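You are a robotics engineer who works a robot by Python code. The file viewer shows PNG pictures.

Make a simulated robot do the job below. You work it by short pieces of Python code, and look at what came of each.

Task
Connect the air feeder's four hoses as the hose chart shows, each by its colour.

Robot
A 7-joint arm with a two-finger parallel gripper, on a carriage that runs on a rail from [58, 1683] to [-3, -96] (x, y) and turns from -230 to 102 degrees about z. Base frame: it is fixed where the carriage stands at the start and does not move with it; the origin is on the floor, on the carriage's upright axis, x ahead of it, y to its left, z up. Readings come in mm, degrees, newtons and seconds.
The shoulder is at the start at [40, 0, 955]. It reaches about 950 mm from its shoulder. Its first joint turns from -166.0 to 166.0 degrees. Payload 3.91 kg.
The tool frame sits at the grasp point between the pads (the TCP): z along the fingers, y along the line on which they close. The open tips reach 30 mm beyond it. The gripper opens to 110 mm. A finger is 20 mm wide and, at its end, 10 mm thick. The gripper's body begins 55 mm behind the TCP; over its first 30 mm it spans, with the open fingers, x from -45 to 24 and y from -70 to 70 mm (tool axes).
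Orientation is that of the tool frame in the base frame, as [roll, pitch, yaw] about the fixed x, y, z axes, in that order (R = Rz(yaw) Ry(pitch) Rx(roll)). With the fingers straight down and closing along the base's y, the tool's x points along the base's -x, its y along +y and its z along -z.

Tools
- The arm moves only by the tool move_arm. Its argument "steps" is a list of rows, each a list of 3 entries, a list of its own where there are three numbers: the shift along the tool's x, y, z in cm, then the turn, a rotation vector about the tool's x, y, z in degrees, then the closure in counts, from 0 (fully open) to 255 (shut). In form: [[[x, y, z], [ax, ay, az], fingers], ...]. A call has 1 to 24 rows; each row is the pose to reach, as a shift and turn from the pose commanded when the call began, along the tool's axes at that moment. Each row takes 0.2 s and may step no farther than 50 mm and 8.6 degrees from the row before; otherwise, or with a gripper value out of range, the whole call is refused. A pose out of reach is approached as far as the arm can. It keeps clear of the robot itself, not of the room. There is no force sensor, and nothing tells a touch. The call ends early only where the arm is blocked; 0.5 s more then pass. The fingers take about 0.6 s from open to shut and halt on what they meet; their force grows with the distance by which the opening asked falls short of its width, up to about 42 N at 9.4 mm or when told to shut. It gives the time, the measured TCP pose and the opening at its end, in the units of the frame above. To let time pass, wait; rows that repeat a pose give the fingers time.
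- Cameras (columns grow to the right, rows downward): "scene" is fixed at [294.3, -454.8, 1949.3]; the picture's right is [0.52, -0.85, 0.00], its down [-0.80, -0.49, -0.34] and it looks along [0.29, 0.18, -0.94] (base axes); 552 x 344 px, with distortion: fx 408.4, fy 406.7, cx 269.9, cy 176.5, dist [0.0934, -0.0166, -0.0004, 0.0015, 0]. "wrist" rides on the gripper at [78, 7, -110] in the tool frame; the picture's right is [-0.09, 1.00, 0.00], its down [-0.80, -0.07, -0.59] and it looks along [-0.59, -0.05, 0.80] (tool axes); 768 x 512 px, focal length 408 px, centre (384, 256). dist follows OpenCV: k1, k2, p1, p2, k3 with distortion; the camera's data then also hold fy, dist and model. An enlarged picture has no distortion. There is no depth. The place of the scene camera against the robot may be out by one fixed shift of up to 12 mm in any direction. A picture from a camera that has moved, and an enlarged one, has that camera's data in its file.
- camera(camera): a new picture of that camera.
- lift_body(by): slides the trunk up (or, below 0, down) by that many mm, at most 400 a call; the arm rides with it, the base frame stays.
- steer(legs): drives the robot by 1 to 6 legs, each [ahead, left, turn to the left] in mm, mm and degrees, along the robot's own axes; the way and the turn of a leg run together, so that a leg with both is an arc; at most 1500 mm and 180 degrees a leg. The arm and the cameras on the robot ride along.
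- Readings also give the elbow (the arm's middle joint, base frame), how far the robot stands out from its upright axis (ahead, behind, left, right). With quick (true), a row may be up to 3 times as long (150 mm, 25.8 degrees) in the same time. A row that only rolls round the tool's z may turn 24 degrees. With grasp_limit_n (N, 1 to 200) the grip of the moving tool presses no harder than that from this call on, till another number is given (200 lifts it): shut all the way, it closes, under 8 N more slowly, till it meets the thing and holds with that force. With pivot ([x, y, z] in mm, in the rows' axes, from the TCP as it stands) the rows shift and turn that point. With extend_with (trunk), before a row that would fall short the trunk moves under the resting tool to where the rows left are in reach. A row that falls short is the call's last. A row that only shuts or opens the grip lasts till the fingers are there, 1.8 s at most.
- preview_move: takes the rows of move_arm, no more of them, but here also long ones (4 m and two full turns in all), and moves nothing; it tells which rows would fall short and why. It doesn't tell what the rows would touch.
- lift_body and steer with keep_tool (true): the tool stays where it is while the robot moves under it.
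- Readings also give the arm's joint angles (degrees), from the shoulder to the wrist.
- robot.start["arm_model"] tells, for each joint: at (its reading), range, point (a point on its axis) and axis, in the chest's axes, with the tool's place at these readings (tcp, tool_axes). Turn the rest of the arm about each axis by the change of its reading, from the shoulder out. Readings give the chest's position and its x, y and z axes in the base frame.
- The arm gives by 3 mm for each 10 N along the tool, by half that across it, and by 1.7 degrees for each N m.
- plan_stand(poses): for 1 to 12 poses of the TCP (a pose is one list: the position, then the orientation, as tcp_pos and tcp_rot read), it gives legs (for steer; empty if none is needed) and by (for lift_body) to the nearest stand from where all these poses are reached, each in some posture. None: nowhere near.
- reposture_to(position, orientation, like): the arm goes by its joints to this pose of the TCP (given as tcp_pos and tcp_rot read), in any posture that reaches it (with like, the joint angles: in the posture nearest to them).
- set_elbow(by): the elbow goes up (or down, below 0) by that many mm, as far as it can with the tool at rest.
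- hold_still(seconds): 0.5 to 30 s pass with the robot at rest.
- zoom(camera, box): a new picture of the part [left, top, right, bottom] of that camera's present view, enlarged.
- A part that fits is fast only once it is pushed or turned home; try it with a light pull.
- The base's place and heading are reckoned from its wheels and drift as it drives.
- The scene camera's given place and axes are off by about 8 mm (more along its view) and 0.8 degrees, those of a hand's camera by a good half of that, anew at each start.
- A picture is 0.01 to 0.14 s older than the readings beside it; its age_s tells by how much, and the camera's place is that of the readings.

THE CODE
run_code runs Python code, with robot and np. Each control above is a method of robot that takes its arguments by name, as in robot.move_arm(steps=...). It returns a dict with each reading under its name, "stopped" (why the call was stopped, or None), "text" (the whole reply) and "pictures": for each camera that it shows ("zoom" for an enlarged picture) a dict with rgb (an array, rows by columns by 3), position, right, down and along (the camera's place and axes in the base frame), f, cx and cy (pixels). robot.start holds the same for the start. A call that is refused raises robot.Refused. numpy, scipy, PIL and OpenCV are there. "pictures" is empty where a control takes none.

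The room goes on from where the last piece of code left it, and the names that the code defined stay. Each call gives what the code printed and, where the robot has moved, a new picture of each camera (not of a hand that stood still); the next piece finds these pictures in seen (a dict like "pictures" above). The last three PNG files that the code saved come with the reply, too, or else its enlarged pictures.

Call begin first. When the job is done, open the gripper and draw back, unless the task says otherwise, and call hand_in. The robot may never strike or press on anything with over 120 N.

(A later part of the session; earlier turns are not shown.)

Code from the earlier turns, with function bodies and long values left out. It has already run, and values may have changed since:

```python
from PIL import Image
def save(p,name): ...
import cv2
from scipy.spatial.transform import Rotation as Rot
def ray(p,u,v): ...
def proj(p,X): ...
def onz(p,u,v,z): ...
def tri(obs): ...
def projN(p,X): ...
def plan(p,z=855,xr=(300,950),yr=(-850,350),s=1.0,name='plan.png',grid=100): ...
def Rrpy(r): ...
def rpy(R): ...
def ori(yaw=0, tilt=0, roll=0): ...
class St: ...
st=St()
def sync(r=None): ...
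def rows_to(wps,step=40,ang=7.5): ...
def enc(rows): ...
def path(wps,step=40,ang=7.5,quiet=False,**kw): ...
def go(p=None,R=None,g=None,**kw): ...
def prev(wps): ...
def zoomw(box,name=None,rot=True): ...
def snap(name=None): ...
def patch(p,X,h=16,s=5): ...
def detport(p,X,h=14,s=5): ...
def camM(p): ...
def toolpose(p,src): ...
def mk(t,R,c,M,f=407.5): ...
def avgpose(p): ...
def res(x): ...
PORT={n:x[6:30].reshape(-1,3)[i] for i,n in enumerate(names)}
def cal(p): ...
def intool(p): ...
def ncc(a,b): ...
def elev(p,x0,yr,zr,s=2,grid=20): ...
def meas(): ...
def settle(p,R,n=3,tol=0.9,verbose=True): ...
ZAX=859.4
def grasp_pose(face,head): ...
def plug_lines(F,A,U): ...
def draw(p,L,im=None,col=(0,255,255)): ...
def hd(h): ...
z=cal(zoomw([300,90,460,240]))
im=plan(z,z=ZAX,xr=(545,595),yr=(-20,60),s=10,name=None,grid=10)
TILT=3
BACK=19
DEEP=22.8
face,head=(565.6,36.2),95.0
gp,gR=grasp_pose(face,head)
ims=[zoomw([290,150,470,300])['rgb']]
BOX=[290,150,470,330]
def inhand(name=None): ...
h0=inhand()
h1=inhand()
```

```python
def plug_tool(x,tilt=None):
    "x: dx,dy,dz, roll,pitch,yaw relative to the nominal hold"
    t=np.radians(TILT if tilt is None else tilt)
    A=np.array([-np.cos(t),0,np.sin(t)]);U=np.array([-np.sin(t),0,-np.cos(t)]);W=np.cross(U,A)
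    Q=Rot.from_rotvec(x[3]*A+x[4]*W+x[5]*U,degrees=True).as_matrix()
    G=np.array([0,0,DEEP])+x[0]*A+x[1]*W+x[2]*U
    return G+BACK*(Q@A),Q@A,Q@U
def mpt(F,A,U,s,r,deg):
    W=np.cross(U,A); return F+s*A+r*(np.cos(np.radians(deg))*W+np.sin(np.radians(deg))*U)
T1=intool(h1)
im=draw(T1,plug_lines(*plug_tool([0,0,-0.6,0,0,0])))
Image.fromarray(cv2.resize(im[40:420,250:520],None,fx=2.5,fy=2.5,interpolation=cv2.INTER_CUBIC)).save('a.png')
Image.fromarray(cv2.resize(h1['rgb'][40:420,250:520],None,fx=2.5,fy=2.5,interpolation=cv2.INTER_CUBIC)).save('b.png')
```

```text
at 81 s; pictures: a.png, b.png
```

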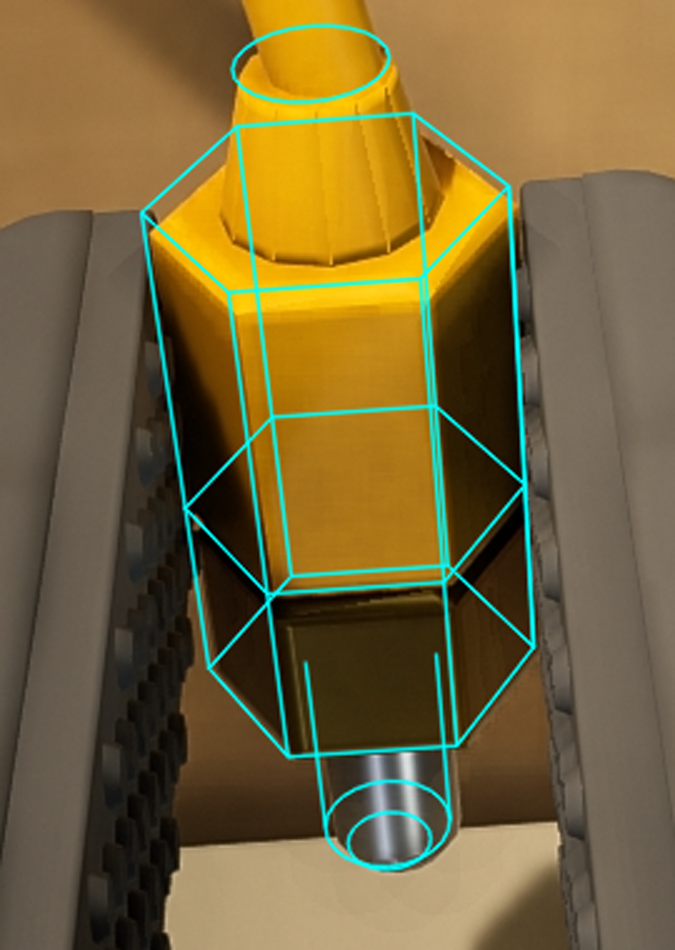

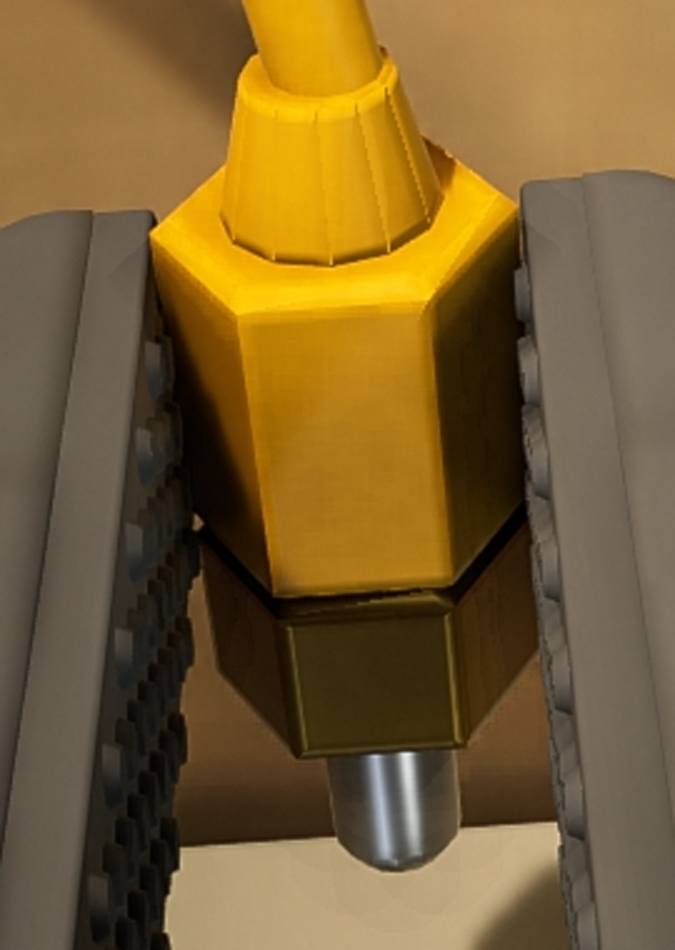

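```python
AX=hd(-2.0); LAT=hd(88.0); UP=np.array([0,0,1.])
hold=np.array([0.2,0.4,-0.6,0,0,0])
def ins_pose(n,gap):
    "TCP pose with the plug's brass face gap mm short of the port's face"
    F,A,U=plug_tool(hold); R=ori(-2,TILT)
    Q=Rot.align_vectors([AX],[R@A])[0].as_matrix(); R=Q@R
    return PORT[n]-gap*AX-R@F,R
def look(n,name='a.png',detect=True):
    z=zoomw(BOX); c=cal(z); F,A,U=plug_tool(hold)
    Fw=c['t']+c['Rt']@F; Aw=c['Rt']@A; tip=Fw+15*Aw
    d=tip-PORT[n]
    s=f'by pose: gap {-(Fw-PORT[n])@AX:.1f} lat {d@LAT:.2f} up {d[2]:.2f} yaw {np.degrees(Aw@LAT):.1f} pitch {np.degrees(Aw[2]):.1f}'
    im=z['rgb'].copy(); dv=None
    if detect:
        r=detport(c,PORT[n],h=11)
        if r is not None:
            o,dd=ray(c,*r[0]); X=o+dd*((PORT[n]-o)@AX)/(dd@AX); dv=tip-X
            s+=f' | by sight ({r[1]:.2f}): lat {dv@LAT:.2f} up {dv[2]:.2f}'
            cv2.circle(im,tuple(int(a) for a in r[0]),2,(0,255,0),-1)
    ring=[PORT[n]+4.75*(np.cos(t)*LAT+np.sin(t)*UP) for t in np.linspace(0,2*np.pi,25)]
    hit=Fw+Aw*((PORT[n]-Fw)@AX)/(Aw@AX)
    ring2=[hit+3.9*(np.cos(t)*LAT+np.sin(t)*UP) for t in np.linspace(0,2*np.pi,25)]
    im2=draw(c,[ring],im.copy(),(0,255,0)); draw(c,[ring2],im2,(255,0,255)); draw(c,plug_lines(Fw,Aw,c['Rt']@U)[:3],im2)
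    if name: Image.fromarray(cv2.resize(np.hstack([im[30:512,250:530],im2[30:512,250:530]]),None,fx=1.6,fy=1.6,interpolation=cv2.INTER_CUBIC)).save(name)
    print(s); return d,dv,-(Fw-PORT[n])@AX
p,R=ins_pose('B',24); go(p,R,step=8); settle(p,R,tol=0.7); look('B');
```

```text
t 82.4 tcp [603.5, -72.5, 924.2] err [0.69 4.14 0.07] angerr [ 0.2  -0.11 -0.09] open 18.6 q [8.2, 30.8, 13.5, 89.6, -8.2, 57.4, 9.3]
  settle [-0.79 -3.81  0.01] [-0.21  0.17  0.08]
  settle [0.12 0.84 0.36] [ 0.07 -0.25 -0.04]
  settle [0.1  0.96 0.3 ] [ 0.07 -0.24 -0.04]
by pose: gap 23.6 lat -0.19 up 0.21 yaw 0.0 pitch 0.3 | by sight (0.62): lat 0.01 up -1.19
at 84 s; pictures: scene, wrist, a.png
```

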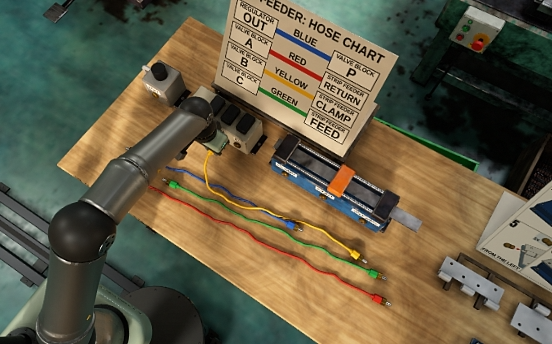

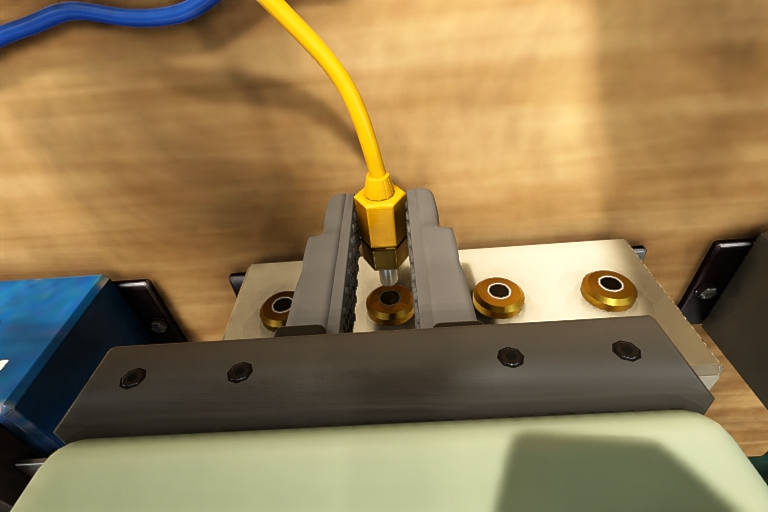

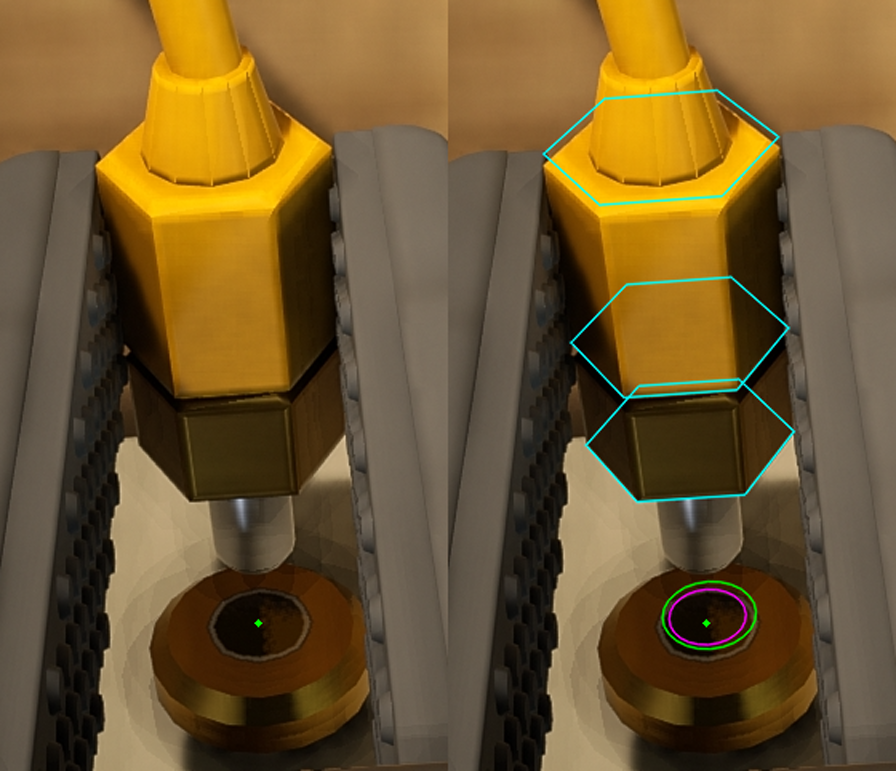

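```python
go(st.p+5*AX+[0,0,0.8],step=3); look('B','a.png')
go(st.p+3*AX,step=3); look('B','b.png');
```

```text
t 84.8 tcp [607.1, -77.4, 925.8] err [-0.24  1.02  0.33] angerr [ 0.24 -0.18  0.01] open 18.6 q [8.5, 31.3, 13.4, 88.4, -8.2, 57.9, 8.7]
by pose: gap 19.2 lat -0.09 up 1.61 yaw 0.0 pitch 0.3 | by sight (0.29): lat -0.49 up 1.22
t 85.4 tcp [611.6, -76.3, 925.8] err [1.26 2.23 0.33] angerr [ 0.24 -0.08  0.01] open 18.6 q [8.4, 31.7, 13.3, 87.8, -8.3, 58.2, 8.7]
by pose: gap 15.7 lat 0.63 up 1.78 yaw 0.0 pitch 0.3 | by sight (0.23): lat 0.43 up -2.21
at 85 s; pictures: scene, wrist, a.png, b.png
```

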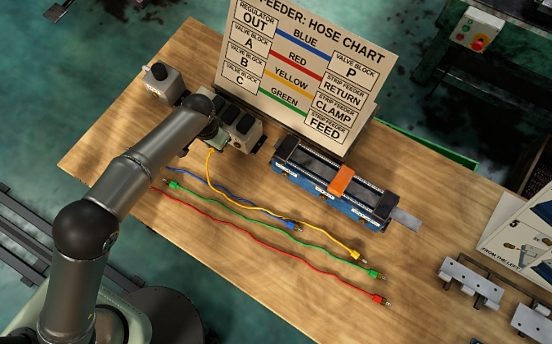

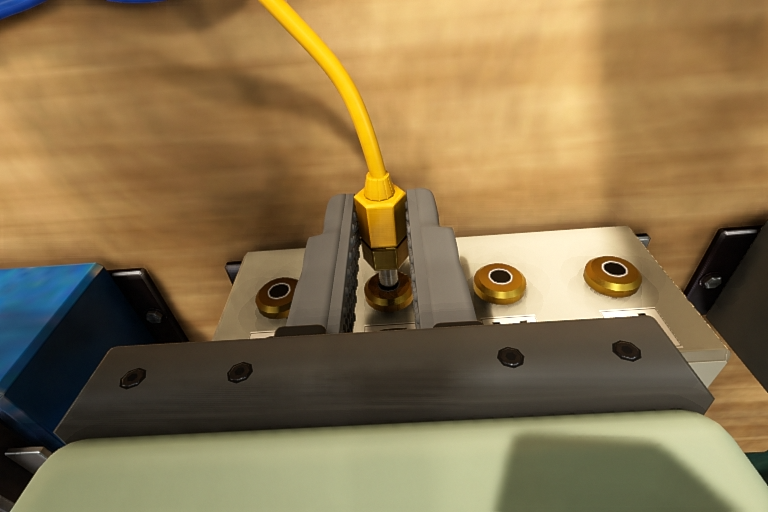

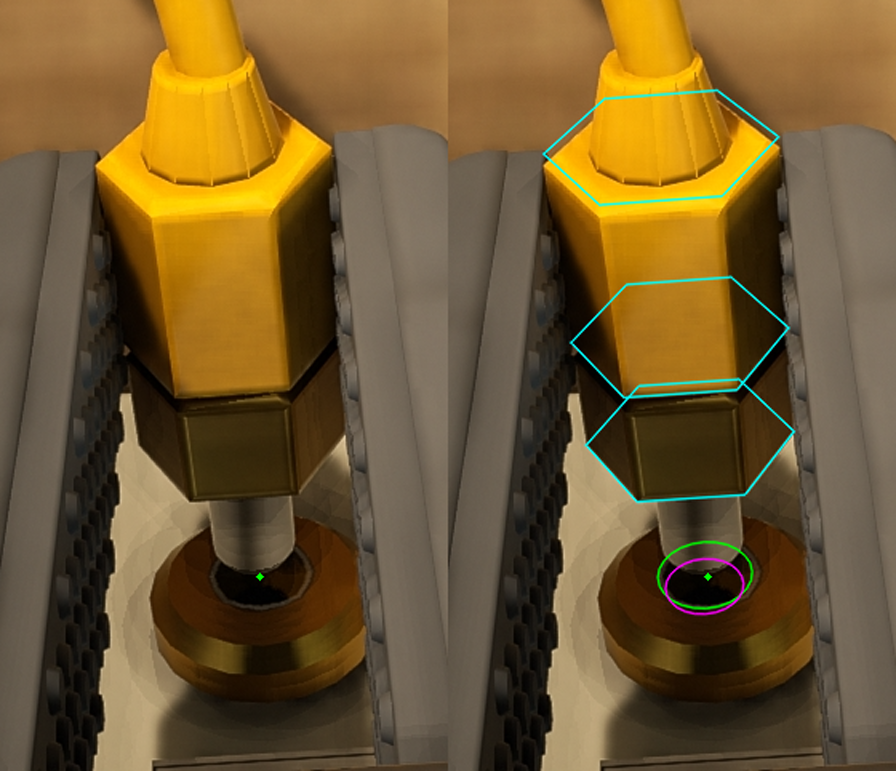

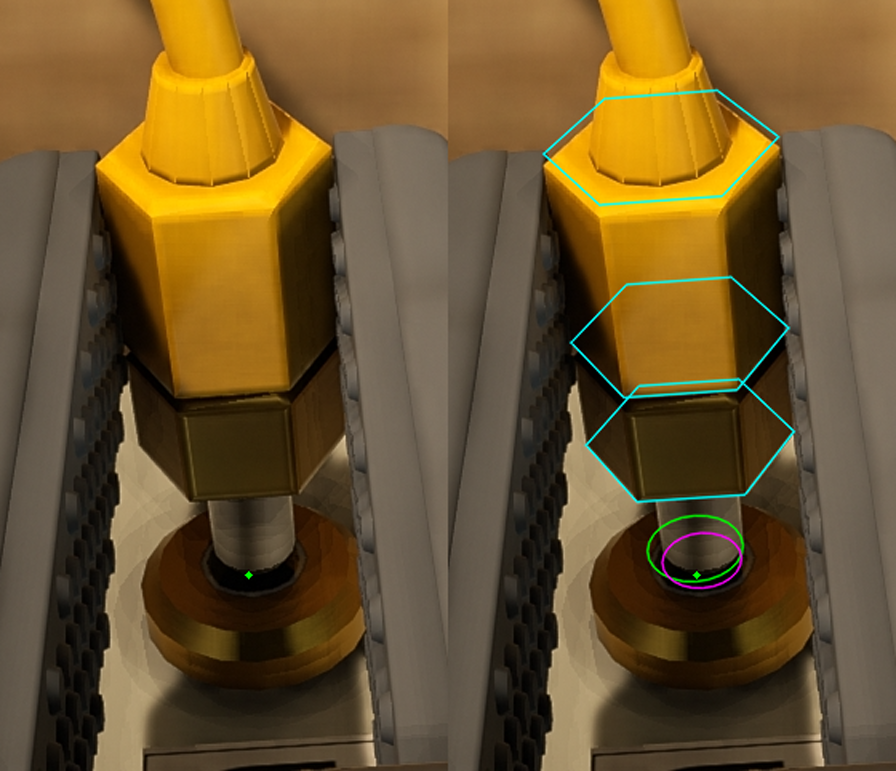

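```python
def crop(z): return z['rgb'][30:512,250:530]
ims=[]
for d in (4,4,4,3):
    go(st.p+d*AX+[0,0,-0.15],step=2); look('B',None,False); ims.append(crop(zoomw(BOX)))
Image.fromarray(cv2.resize(np.hstack(ims),None,fx=1.3,fy=1.3,interpolation=cv2.INTER_CUBIC)).save('m.png')
```

```text
t 86.2 tcp [615.8, -77.1, 925.1] err [ 1.46  1.57 -0.22] angerr [0.25 0.22 0.31] open 18.6 q [8.3, 32.3, 13.3, 86.8, -8.3, 58.7, 8.6]
by pose: gap 11.5 lat 0.52 up 1.03 yaw 0.2 pitch 0.1
t 87.1 tcp [617.3, -78.2, 924.1] err [-1.04  0.61 -1.07] angerr [0.16 0.32 0.  ] open 18.6 q [8.1, 32.9, 13.2, 85.9, -8.4, 59.3, 8.8]
by pose: gap 9.5 lat -0.04 up 0.33 yaw -0.1 pitch -0.1
t 88.0 tcp [621.2, -76.9, 924.1] err [-1.14  2.05 -0.92] angerr [0.16 0.42 0.  ] open 18.6 q [8.0, 33.4, 13.1, 85.0, -8.4, 59.7, 8.7]
by pose: gap 6.4 lat 0.47 up 0.37 yaw 0.0 pitch -0.2
t 88.5 tcp [621.4, -77.9, 924.7] err [-3.93  1.15 -0.17] angerr [0.26 0.52 0.11] open 18.6 q [8.0, 33.7, 13.1, 84.5, -8.4, 60.1, 8.7]
by pose: gap 6.0 lat -0.15 up 0.35 yaw 0.1 pitch -0.3
at 89 s; pictures: scene, wrist, m.png
```

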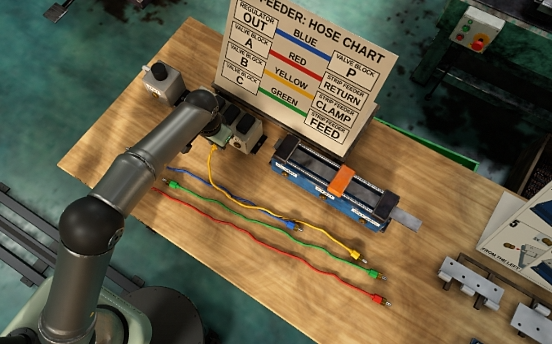

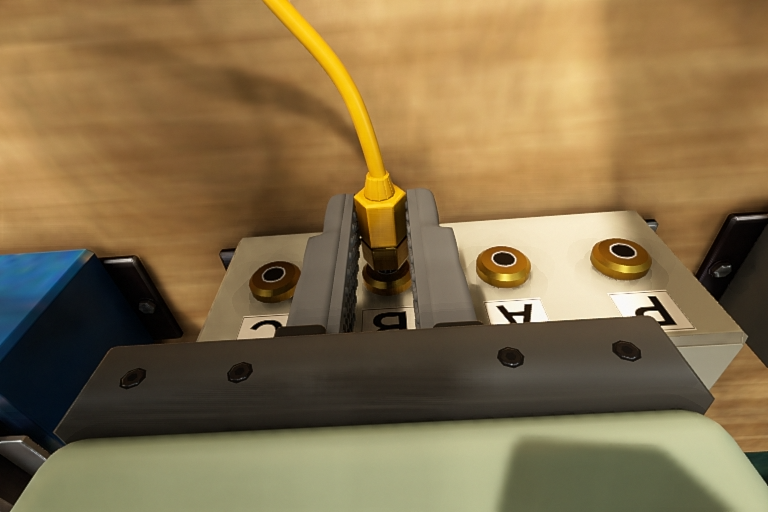

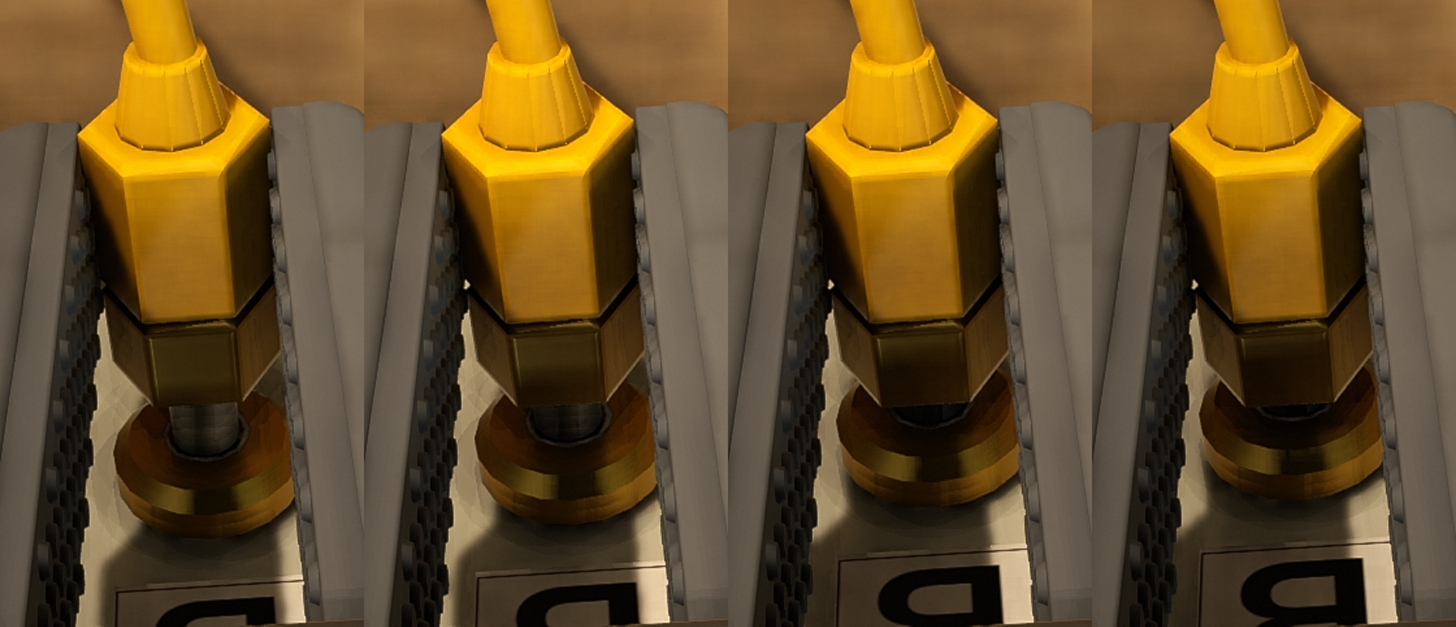

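```python
def lag():
    t,R=meas(); return (st.p-t)@AX
ims=[]
go(grasp_limit_n=32)
for d in (2,2,2,2):
    go(st.p+d*AX,step=2); _,_,gap=look('B',None,False); ims.append(crop(zoomw(BOX))); print('   lag',lag())
Image.fromarray(cv2.resize(np.hstack(ims),None,fx=1.3,fy=1.3,interpolation=cv2.INTER_CUBIC)).save('m.png')
```

```text
t 89.0 tcp [621.7, -77.9, 924.8] err [-3.63  1.15 -0.07] angerr [0.47 0.81 0.12] open 18.4 q [8.1, 33.9, 13.2, 84.2, -8.2, 60.5, 8.5]
t 89.5 tcp [622.6, -76.7, 925.1] err [-4.73  2.42  0.23] angerr [0.47 0.81 0.12] open 18.4 q [8.1, 34.0, 13.2, 83.9, -8.2, 60.6, 8.4]
by pose: gap 4.2 lat 0.62 up 0.68 yaw 0.0 pitch -0.6
   lag 4.54253344626258
t 90.2 tcp [625.3, -78.6, 924.8] err [-4.03  0.59 -0.07] angerr [ 0.38  0.91 -0.09] open 18.4 q [8.0, 34.4, 13.1, 83.3, -8.3, 61.0, 8.5]
by pose: gap 1.8 lat -0.37 up 0.15 yaw -0.0 pitch -0.7
   lag 4.148314475725867
t 90.8 tcp [627.4, -78.1, 924.7] err [-3.93  1.16 -0.17] angerr [0.48 0.91 0.02] open 18.4 q [8.0, 34.6, 13.2, 82.9, -8.2, 61.1, 8.4]
by pose: gap -0.6 lat -0.06 up -0.06 yaw 0.0 pitch -0.6
   lag 3.768891553905332
t 91.4 tcp [627.6, -78.0, 924.8] err [-5.73  1.33 -0.07] angerr [0.49 1.21 0.22] open 18.4 q [7.9, 34.9, 13.1, 82.4, -8.2, 61.6, 8.4]
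by pose: gap 0.2 lat 0.53 up 0.12 yaw 0.1 pitch -1.0
   lag 6.3286542901745735
at 91 s; pictures: scene, wrist, m.png
```

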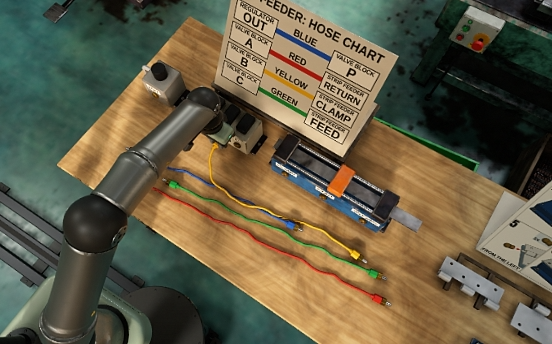

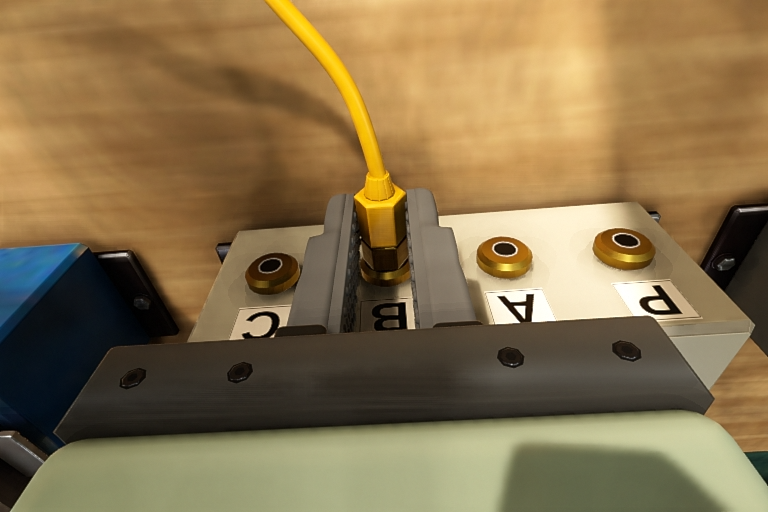

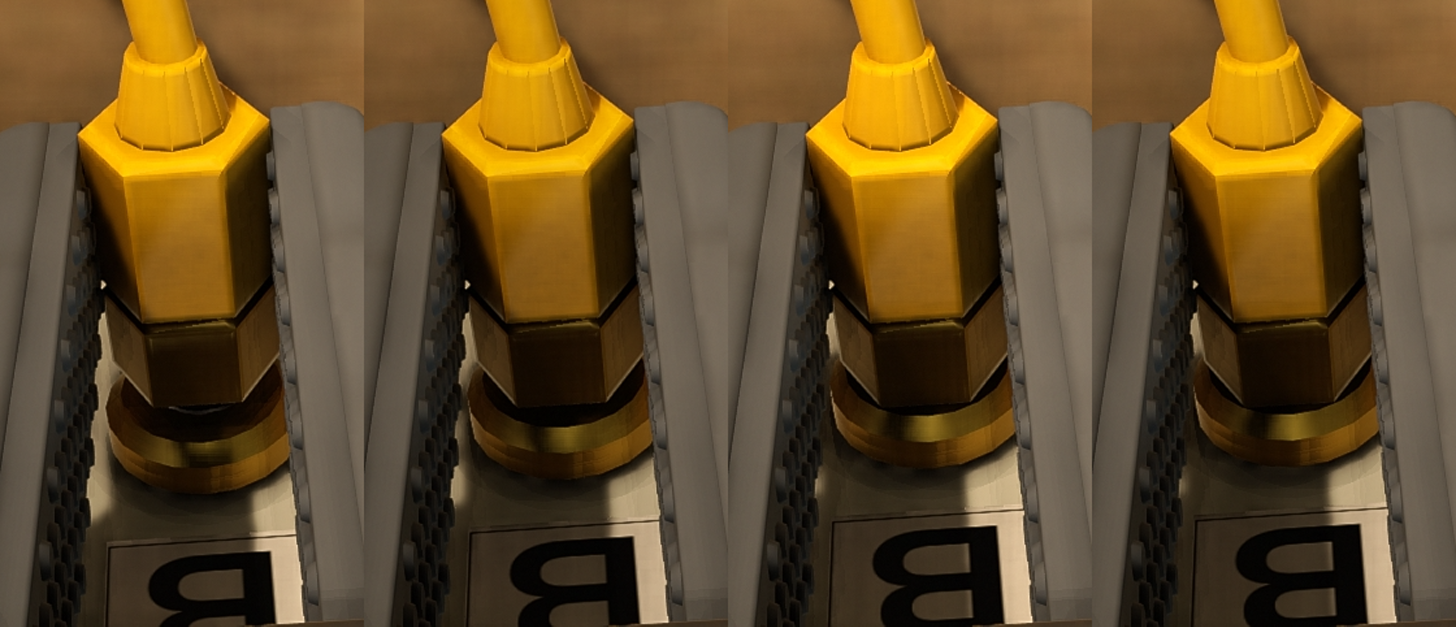

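```python
ims=[]
go(st.p+1*AX); look('B',None,False); ims.append(crop(zoomw(BOX))); print('   lag',lag())
go(st.p-7*AX,step=2); look('B',None,False); ims.append(crop(zoomw(BOX))); print('   lag',lag())
go(st.p-3.5*AX,step=2); look('B',None,False); ims.append(crop(zoomw(BOX))); print('   lag',lag())
go(st.p+5*AX,step=2); look('B',None,False); ims.append(crop(zoomw(BOX))); print('   lag',lag())
Image.fromarray(cv2.resize(np.hstack(ims),None,fx=1.3,fy=1.3,interpolation=cv2.INTER_CUBIC)).save('m.png')
```

```text
t 91.7 tcp [627.7, -78.0, 924.8] err [-6.63  1.37 -0.07] angerr [0.49 1.31 0.12] open 18.4 q [7.9, 35.0, 13.1, 82.3, -8.2, 61.9, 8.4]
by pose: gap -0.5 lat 0.75 up -0.50 yaw 0.1 pitch -1.1
   lag 6.666584382009649
t 92.8 tcp [627.5, -78.0, 924.3] err [ 0.17  1.12 -0.57] angerr [0.56 0.51 0.12] open 18.4 q [8.0, 34.3, 13.1, 83.4, -8.2, 60.5, 8.4]
by pose: gap -0.4 lat 0.32 up -0.05 yaw 0.1 pitch -0.3
   lag 0.08644191450147949
t 93.4 tcp [626.8, -79.3, 924.3] err [ 2.97 -0.3  -0.57] angerr [0.45 0.21 0.02] open 18.4 q [8.0, 34.0, 13.1, 84.0, -8.2, 59.8, 8.4]
by pose: gap 0.2 lat -0.36 up 0.12 yaw 0.0 pitch 0.1
   lag -2.686562427167949
t 94.5 tcp [626.9, -79.3, 924.5] err [-1.93 -0.13 -0.37] angerr [0.46 0.51 0.12] open 18.4 q [8.0, 34.4, 13.1, 83.3, -8.2, 60.5, 8.3]
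by pose: gap -0.1 lat -0.82 up -0.18 yaw 0.1 pitch -0.3
   lag 1.9067332150275509
at 95 s; pictures: scene, wrist, m.png
```

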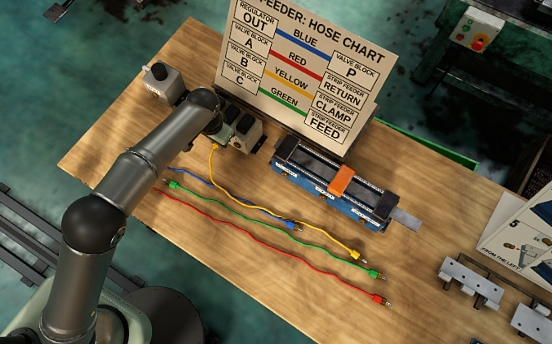

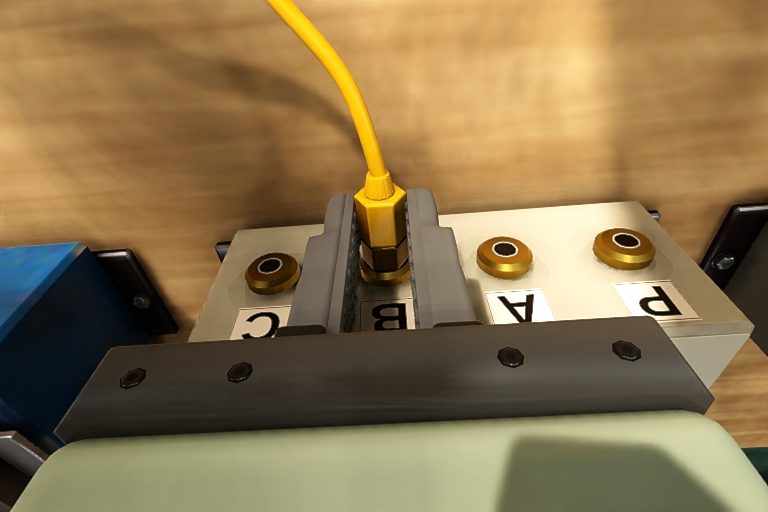

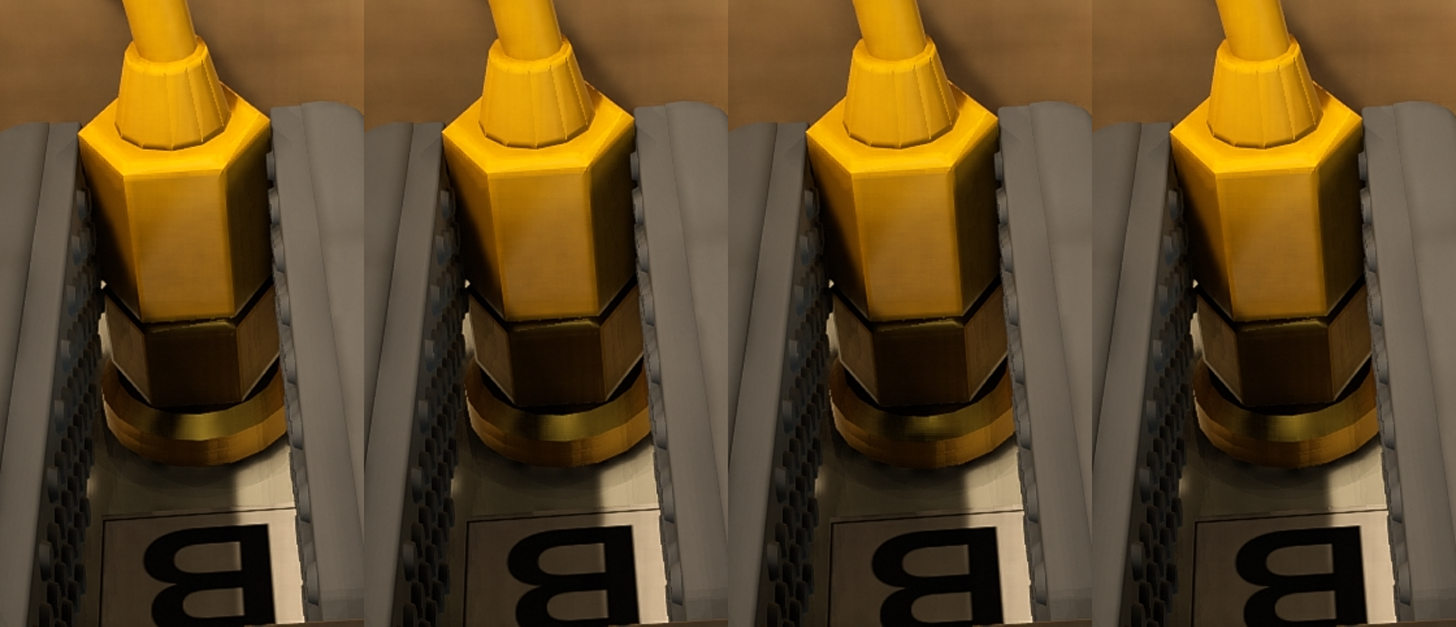

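```python
go(st.p-1.2*AX); go(g=182); go(st.p+[0,0,45],step=12)
go([640,-78,1010],ori(-2,-12))
z=cal(snap()); u,v=proj(z,PORT['B']); print(u,v)
zoomw([u-60,max(v-70,0),u+60,v+30],'a.png');
```

```text
t 94.9 tcp [627.0, -79.4, 924.5] err [-0.63 -0.27 -0.37] angerr [0.47 0.71 0.12] open 18.4 q [8.0, 34.4, 13.1, 83.3, -8.2, 60.6, 8.3]
t 95.5 tcp [629.0, -78.1, 925.3] err [1.37 1.03 0.43] angerr [ 0.24 -0.08  0.21] open 31.0 q [8.0, 34.2, 13.0, 83.4, -8.3, 60.0, 8.3]
t 96.9 tcp [630.7, -78.7, 969.5] err [ 3.07  0.43 -0.37] angerr [ 0.24 -0.08  0.21] open 31.0 q [8.0, 32.1, 13.2, 79.5, -7.6, 65.9, 7.7]
t 98.0 tcp [641.6, -77.7, 1009.3] err [ 1.6  0.3 -0.7] angerr [ 0.   0.1 -0. ] open 31.0 q [5.4, 43.0, 12.7, 55.1, -7.2, 94.7, 6.9]
383.7890972844066 187.5251408701762
at 98 s; pictures: scene, wrist, a.png
```

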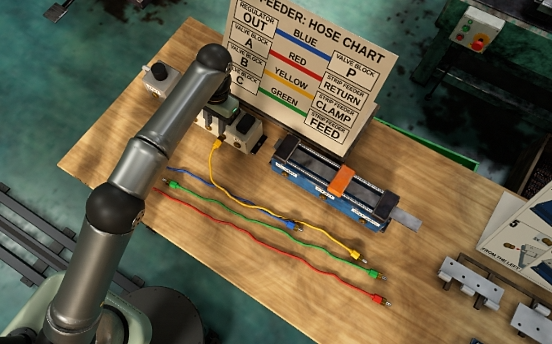

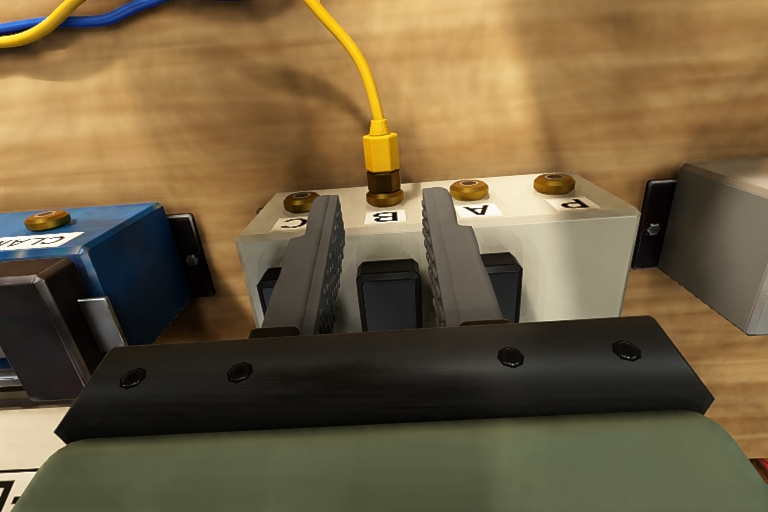

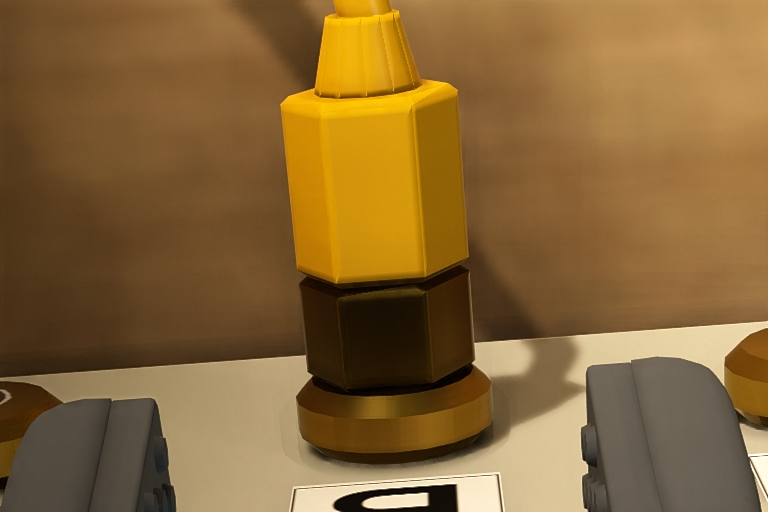

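```python
path([([560,-150,1060],ori(-10,3)),([500,-370,1060],ori(-60,3))])
def scene(name='plan.png',z=855):
    ims=[]
    r=robot.zoom(camera='scene',box=[90,60,440,330]); p=r['pictures']['zoom']
    return plan(p,z=z,xr=(300,760),yr=(-750,300),s=1.3,name=name)
scene();
```

```text
t 100.4 tcp [500.8, -367.4, 1059.7] err [ 0.8  2.6 -0.3] angerr [ 0.5  -0.06 -0.19] open 31.0 q [29.4, 21.4, -2.0, 81.1, -0.2, 75.0, 28.8]
at 100 s; pictures: scene, wrist, plan.png
```

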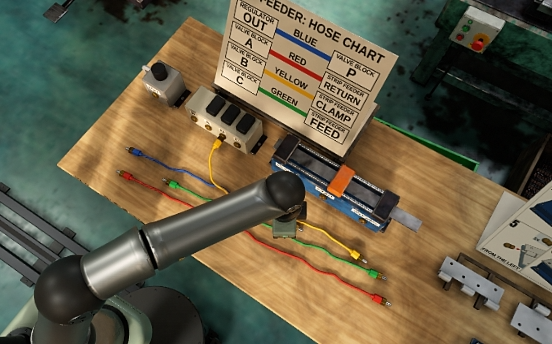

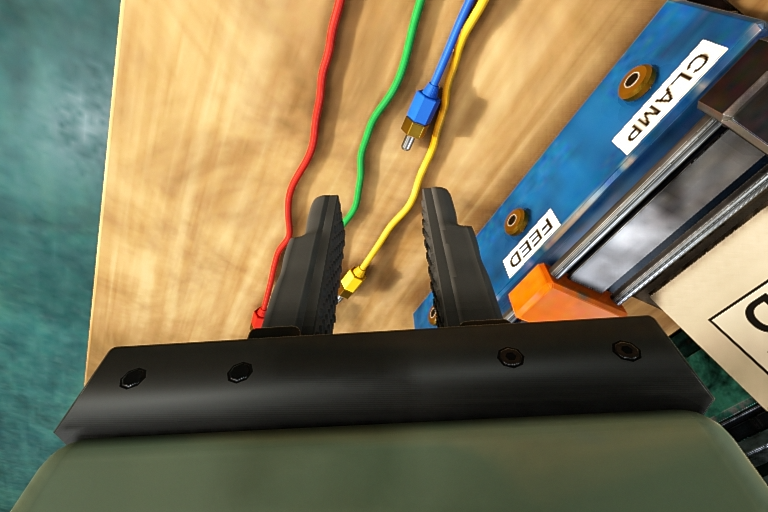

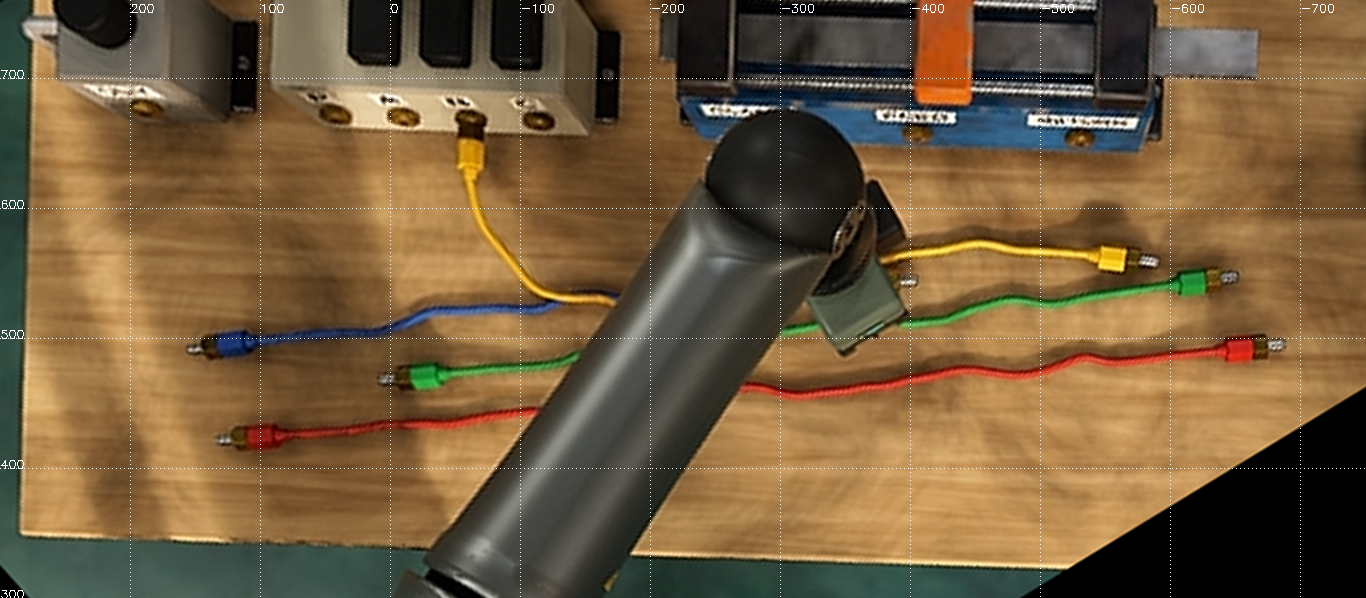

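```python
go([535,-400,990],ori(-88,3))
p=cal(snap()); plan(p,z=856,xr=(460,640),yr=(-480,-280),s=4,name='a.png',grid=20);
```

```text
t 101.6 tcp [534.5, -399.1, 988.1] err [-0.5  0.9 -1.9] angerr [ 0.2  -0.09 -0.19] open 31.0 q [26.2, 31.2, -7.8, 77.5, 1.9, 69.8, 54.6]
at 102 s; pictures: scene, wrist, a.png
```

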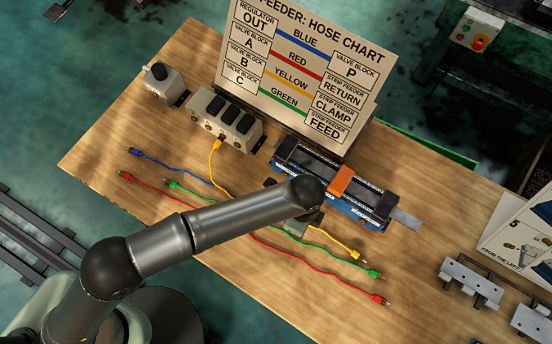

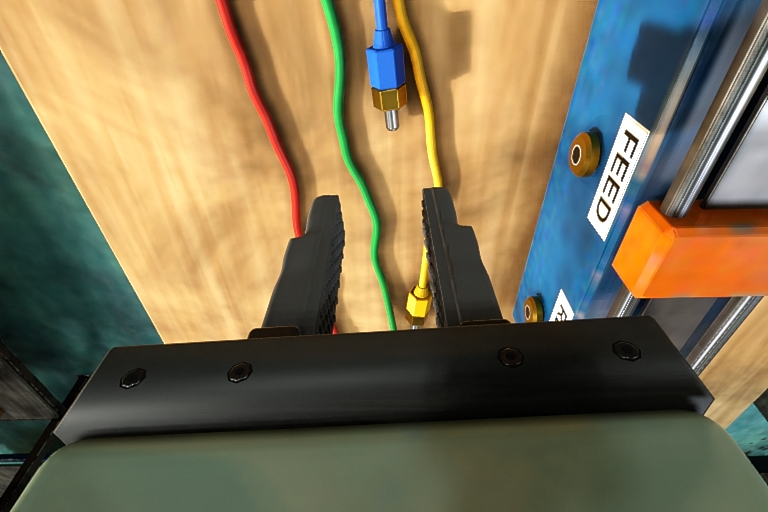

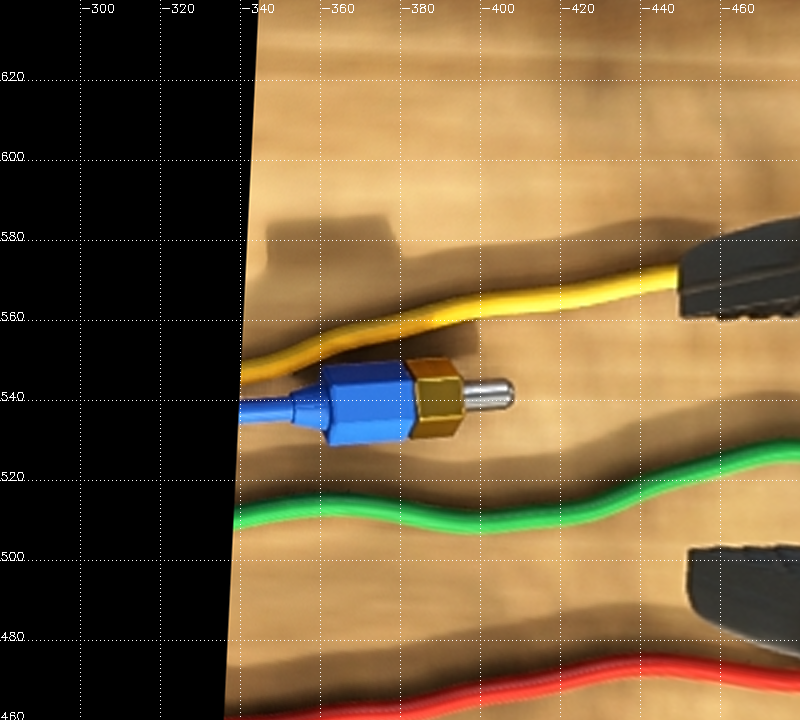

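```python
Rb=ori(-88,3)
go([541,-421,905],Rb,240,step=20); settle([541,-421,905],Rb)
go(st.p+[0,0,-21],step=7); settle([541,-421,883.3],Rb,n=2)
for g in (200,160,120,80): go(g=g,quiet=True)
go(st.p+[0,25,0],step=6)
save(snap(),'a.png')
go(st.p+[0,22,0],step=6)
go(g=150); go(st.p+[0,0,35],step=12)
```

```text
t 103.0 tcp [541.4, -418.5, 902.8] err [ 0.4  2.5 -2.2] angerr [ 0.3   0.01 -0.2 ] open 6.4 q [27.6, 37.9, -7.8, 80.2, 3.0, 60.6, 53.0]
  settle [ 0.12 -3.13  2.13] [-0.28  0.01  0.18]
  settle [0.31 0.51 1.03] [-0.27  0.08  0.23]
  settle [ 0.64  1.06 -0.18] [-0.22  0.1  -0.37]
t 105.4 tcp [541.8, -418.9, 881.7] err [-0.05  3.35 -4.68] angerr [ 0.34 -0.14 -0.13] open 6.4 q [27.4, 39.3, -8.0, 81.1, 2.9, 58.2, 53.0]
  settle [-0.89 -1.46  0.51] [ 0.22 -0.03  0.09]
  settle [ 0.05 -0.34 -0.61] [0.23 0.03 0.13]
t 109.8 tcp [541.7, -396.8, 883.8] err [ 0.56  1.62 -2.99] angerr [ 0.19 -0.12 -0.19] open 75.4 q [25.1, 37.5, -8.2, 84.2, 2.7, 56.9, 55.0]
t 111.0 tcp [542.8, -374.8, 884.3] err [ 1.66  1.62 -2.49] angerr [ 0.09 -0.22 -0.18] open 75.4 q [23.1, 35.9, -8.2, 87.0, 2.5, 55.7, 56.9]
t 111.9 tcp [542.8, -374.8, 884.3] err [ 1.66  1.62 -2.49] angerr [ 0.09 -0.22 -0.18] open 47.3 q [23.1, 35.9, -8.2, 87.0, 2.5, 55.7, 56.9]
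t 113.0 tcp [541.4, -375.4, 918.8] err [ 0.26  1.02 -2.99] angerr [ 0.09 -0.22 -0.18] open 45.3 q [22.9, 33.7, -8.6, 84.8, 2.3, 60.1, 56.8]
at 113 s; pictures: scene, wrist, a.png
```

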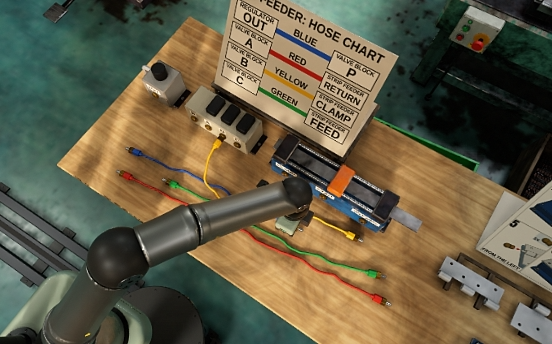

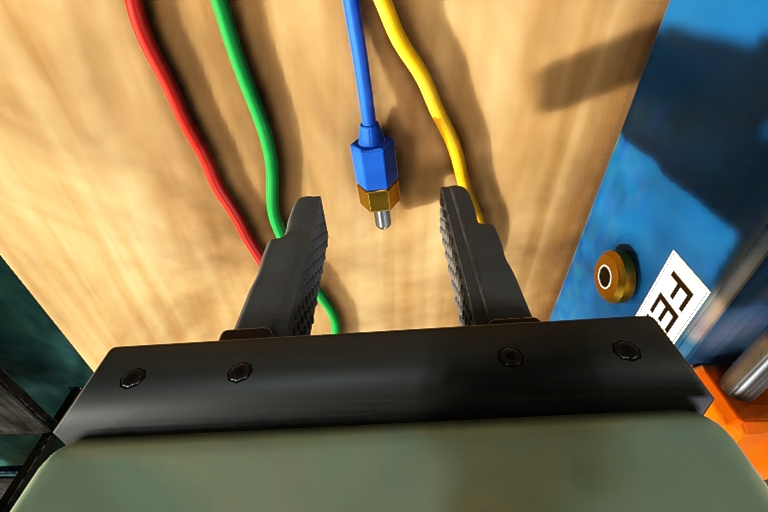

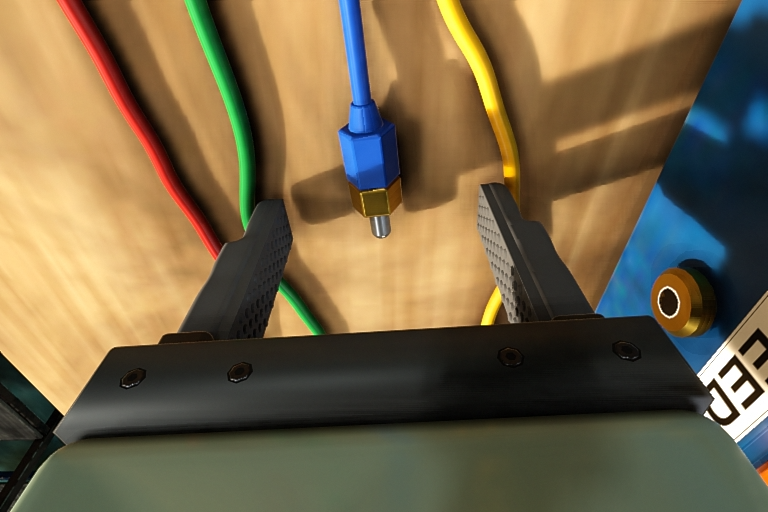

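```python
def plugview(c,head,name='m.png'):
    "rectified view about the guess c; along-axis up"
    p=cal(snap()); u,v=proj(p,np.r_[c[:2],ZAX]); z=cal(zoomw([u-100,max(0,v-100),u+100,v+80]))
    a=hd(head); l=hd(head+90); s=10
    S,L=np.meshgrid(np.arange(30,-50,-1/s),np.arange(30,-30,-1/s),indexing='ij')
    X=np.r_[c[:2],ZAX]+S[...,None]*a+L[...,None]*l
    uu,vv=projN(z,X); im=cv2.remap(z['rgb'],uu.astype(np.float32),vv.astype(np.float32),cv2.INTER_CUBIC)
    def px(X):
        Y=onz(z,*proj(z,X),ZAX)-np.r_[c[:2],ZAX]; return [(30-Y@l)*s,(30-Y@a)*s]
    im2=im.copy()
    for ln in plug_lines(np.r_[c[:2],ZAX],a,UP):
        cv2.polylines(im2,[np.round(np.array([px(x) for x in ln])*8).astype(np.int32)],False,(0,255,255),1,cv2.LINE_AA,3)
    im[::100,::4]=255; im[::4,::100]=255
    Image.fromarray(np.hstack([im,im2])).save(name)
    def solve(pts):
        "pts: side corners in this view: front-left, front-right, rear-left, rear-right"
        Q=np.array([np.r_[c[:2],ZAX]+(30-v/s)*a+(30-u/s)*l for u,v in pts])
        f=(Q[0]+Q[1])/2; r=(Q[2]+Q[3])/2; d=f-r
        print('len',np.linalg.norm(d),'w',np.linalg.norm(Q[0]-Q[1]),np.linalg.norm(Q[2]-Q[3]))
        h=np.degrees(np.arctan2(d[1],d[0])); F=(f+r)/2+15.5*hd(h); print(F,h); return F[:2],h
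    return solve
sv=plugview(np.array([541,-391.5]),-87)
```

```text
at 113 s; pictures: m.png
```

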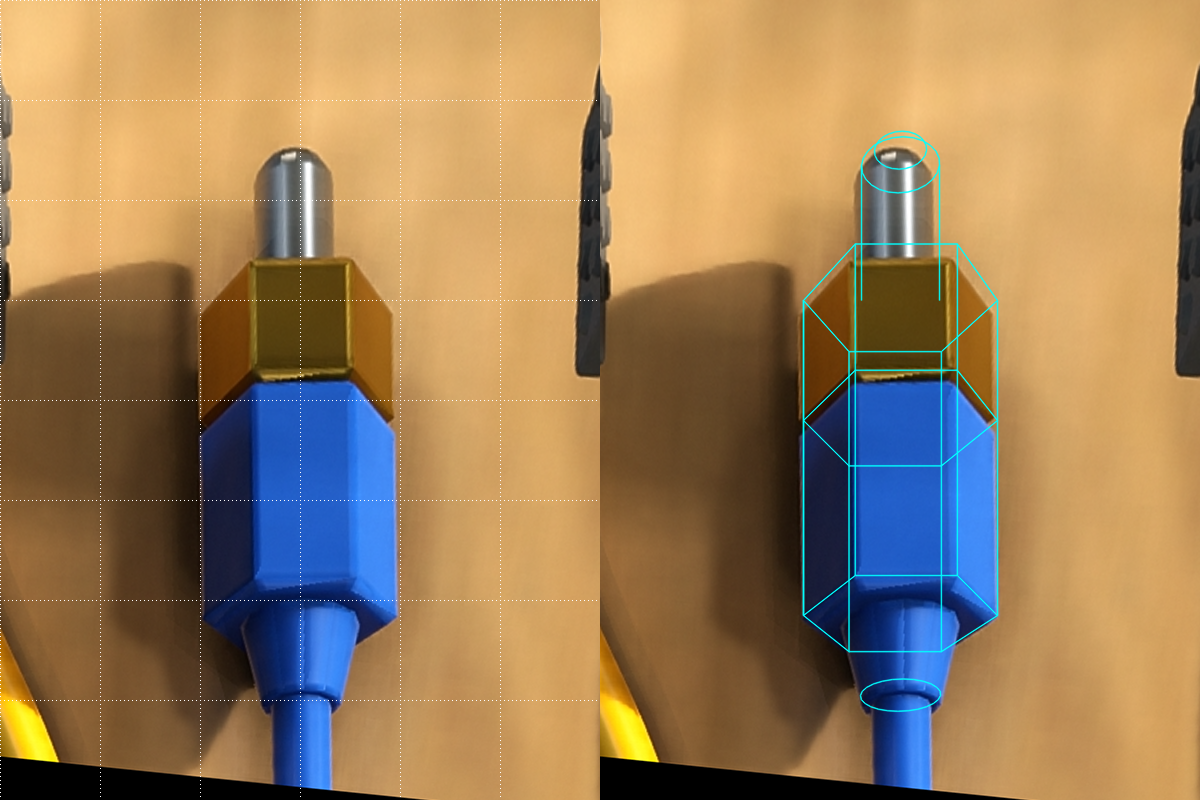

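```python
face,head=sv([(200,315),(391,312),(204,619),(396,616)])
def pick(face,head,g=178):
    gp,gR=grasp_pose(face,head)
    go(gp+[0,0,18],gR,g,step=15); settle(gp+[0,0,18],gR,n=2)
    go(st.p+[0,0,-16.5],step=6); settle(gp,gR,tol=0.8,n=3)
    i0=zoomw(BOX)
    go(g=255,grasp_limit_n=20); go(quiet=True)
    t,R=meas(); dz=(ZAX-(t+DEEP*R[:,2])[2]); print('plug height in hold',dz)
    go(st.p+[0,0,12],step=3)
    i1=zoomw(BOX)
    return dz,i0,i1
def showhold(z,hold,name='a.png'):
    im=draw(intool(z),plug_lines(*plug_tool(hold)))
    Image.fromarray(cv2.resize(np.hstack([z['rgb'][30:430,260:520],im[30:430,260:520]]),None,fx=2.5,fy=2.5,interpolation=cv2.INTER_CUBIC)).save(name)
dz,i0,i1=pick(face,head)
hold=np.array([0,0.4,dz,0,0,0]); showhold(i1,hold)
```

```text
len 30.403330409677164 w 19.102355875650424 19.202343606966274
[ 541.4  -390.43  859.4 ] -86.15193362339534
t 113.9 tcp [538.8, -369.8, 896.3] err [-1.24  0.48 -3.87] angerr [ 0.42 -0.27 -0.13] open 33.7 q [24.5, 34.3, -6.0, 87.3, 1.5, 57.0, 56.0]
  settle [ 0.32 -1.55  3.12] [-0.39  0.22  0.14]
  settle [-0.05  0.15  0.96] [-0.16 -0.34  0.17]
t 116.1 tcp [541.6, -369.8, 885.2] err [ 1.33  1.6  -1.73] angerr [ 0.28  0.18 -0.07] open 33.7 q [24.1, 35.3, -6.2, 87.8, 1.2, 55.4, 56.0]
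  settle [-0.66 -0.45 -3.18] [ 0.11 -0.09 -0.15]
  settle [-0.89 -0.26  0.47] [ 0.11 -0.1  -0.16]
  settle [-0.75  0.66 -0.63] [-0.15  0.3   0.26]
t 118.7 tcp [541.1, -370.4, 882.1] err [ 2.07  1.56 -2.66] angerr [ 0.34  0.02 -0.23] open 18.7 q [24.3, 35.5, -6.2, 88.0, 1.5, 54.9, 56.1]
plug height in hold -0.5222150365251537
t 120.1 tcp [537.7, -370.9, 894.4] err [-1.33  1.06 -2.36] angerr [ 0.34  0.02 -0.23] open 18.7 q [24.3, 34.3, -6.3, 87.8, 1.5, 56.3, 55.9]
at 120 s; pictures: scene, wrist, a.png
```

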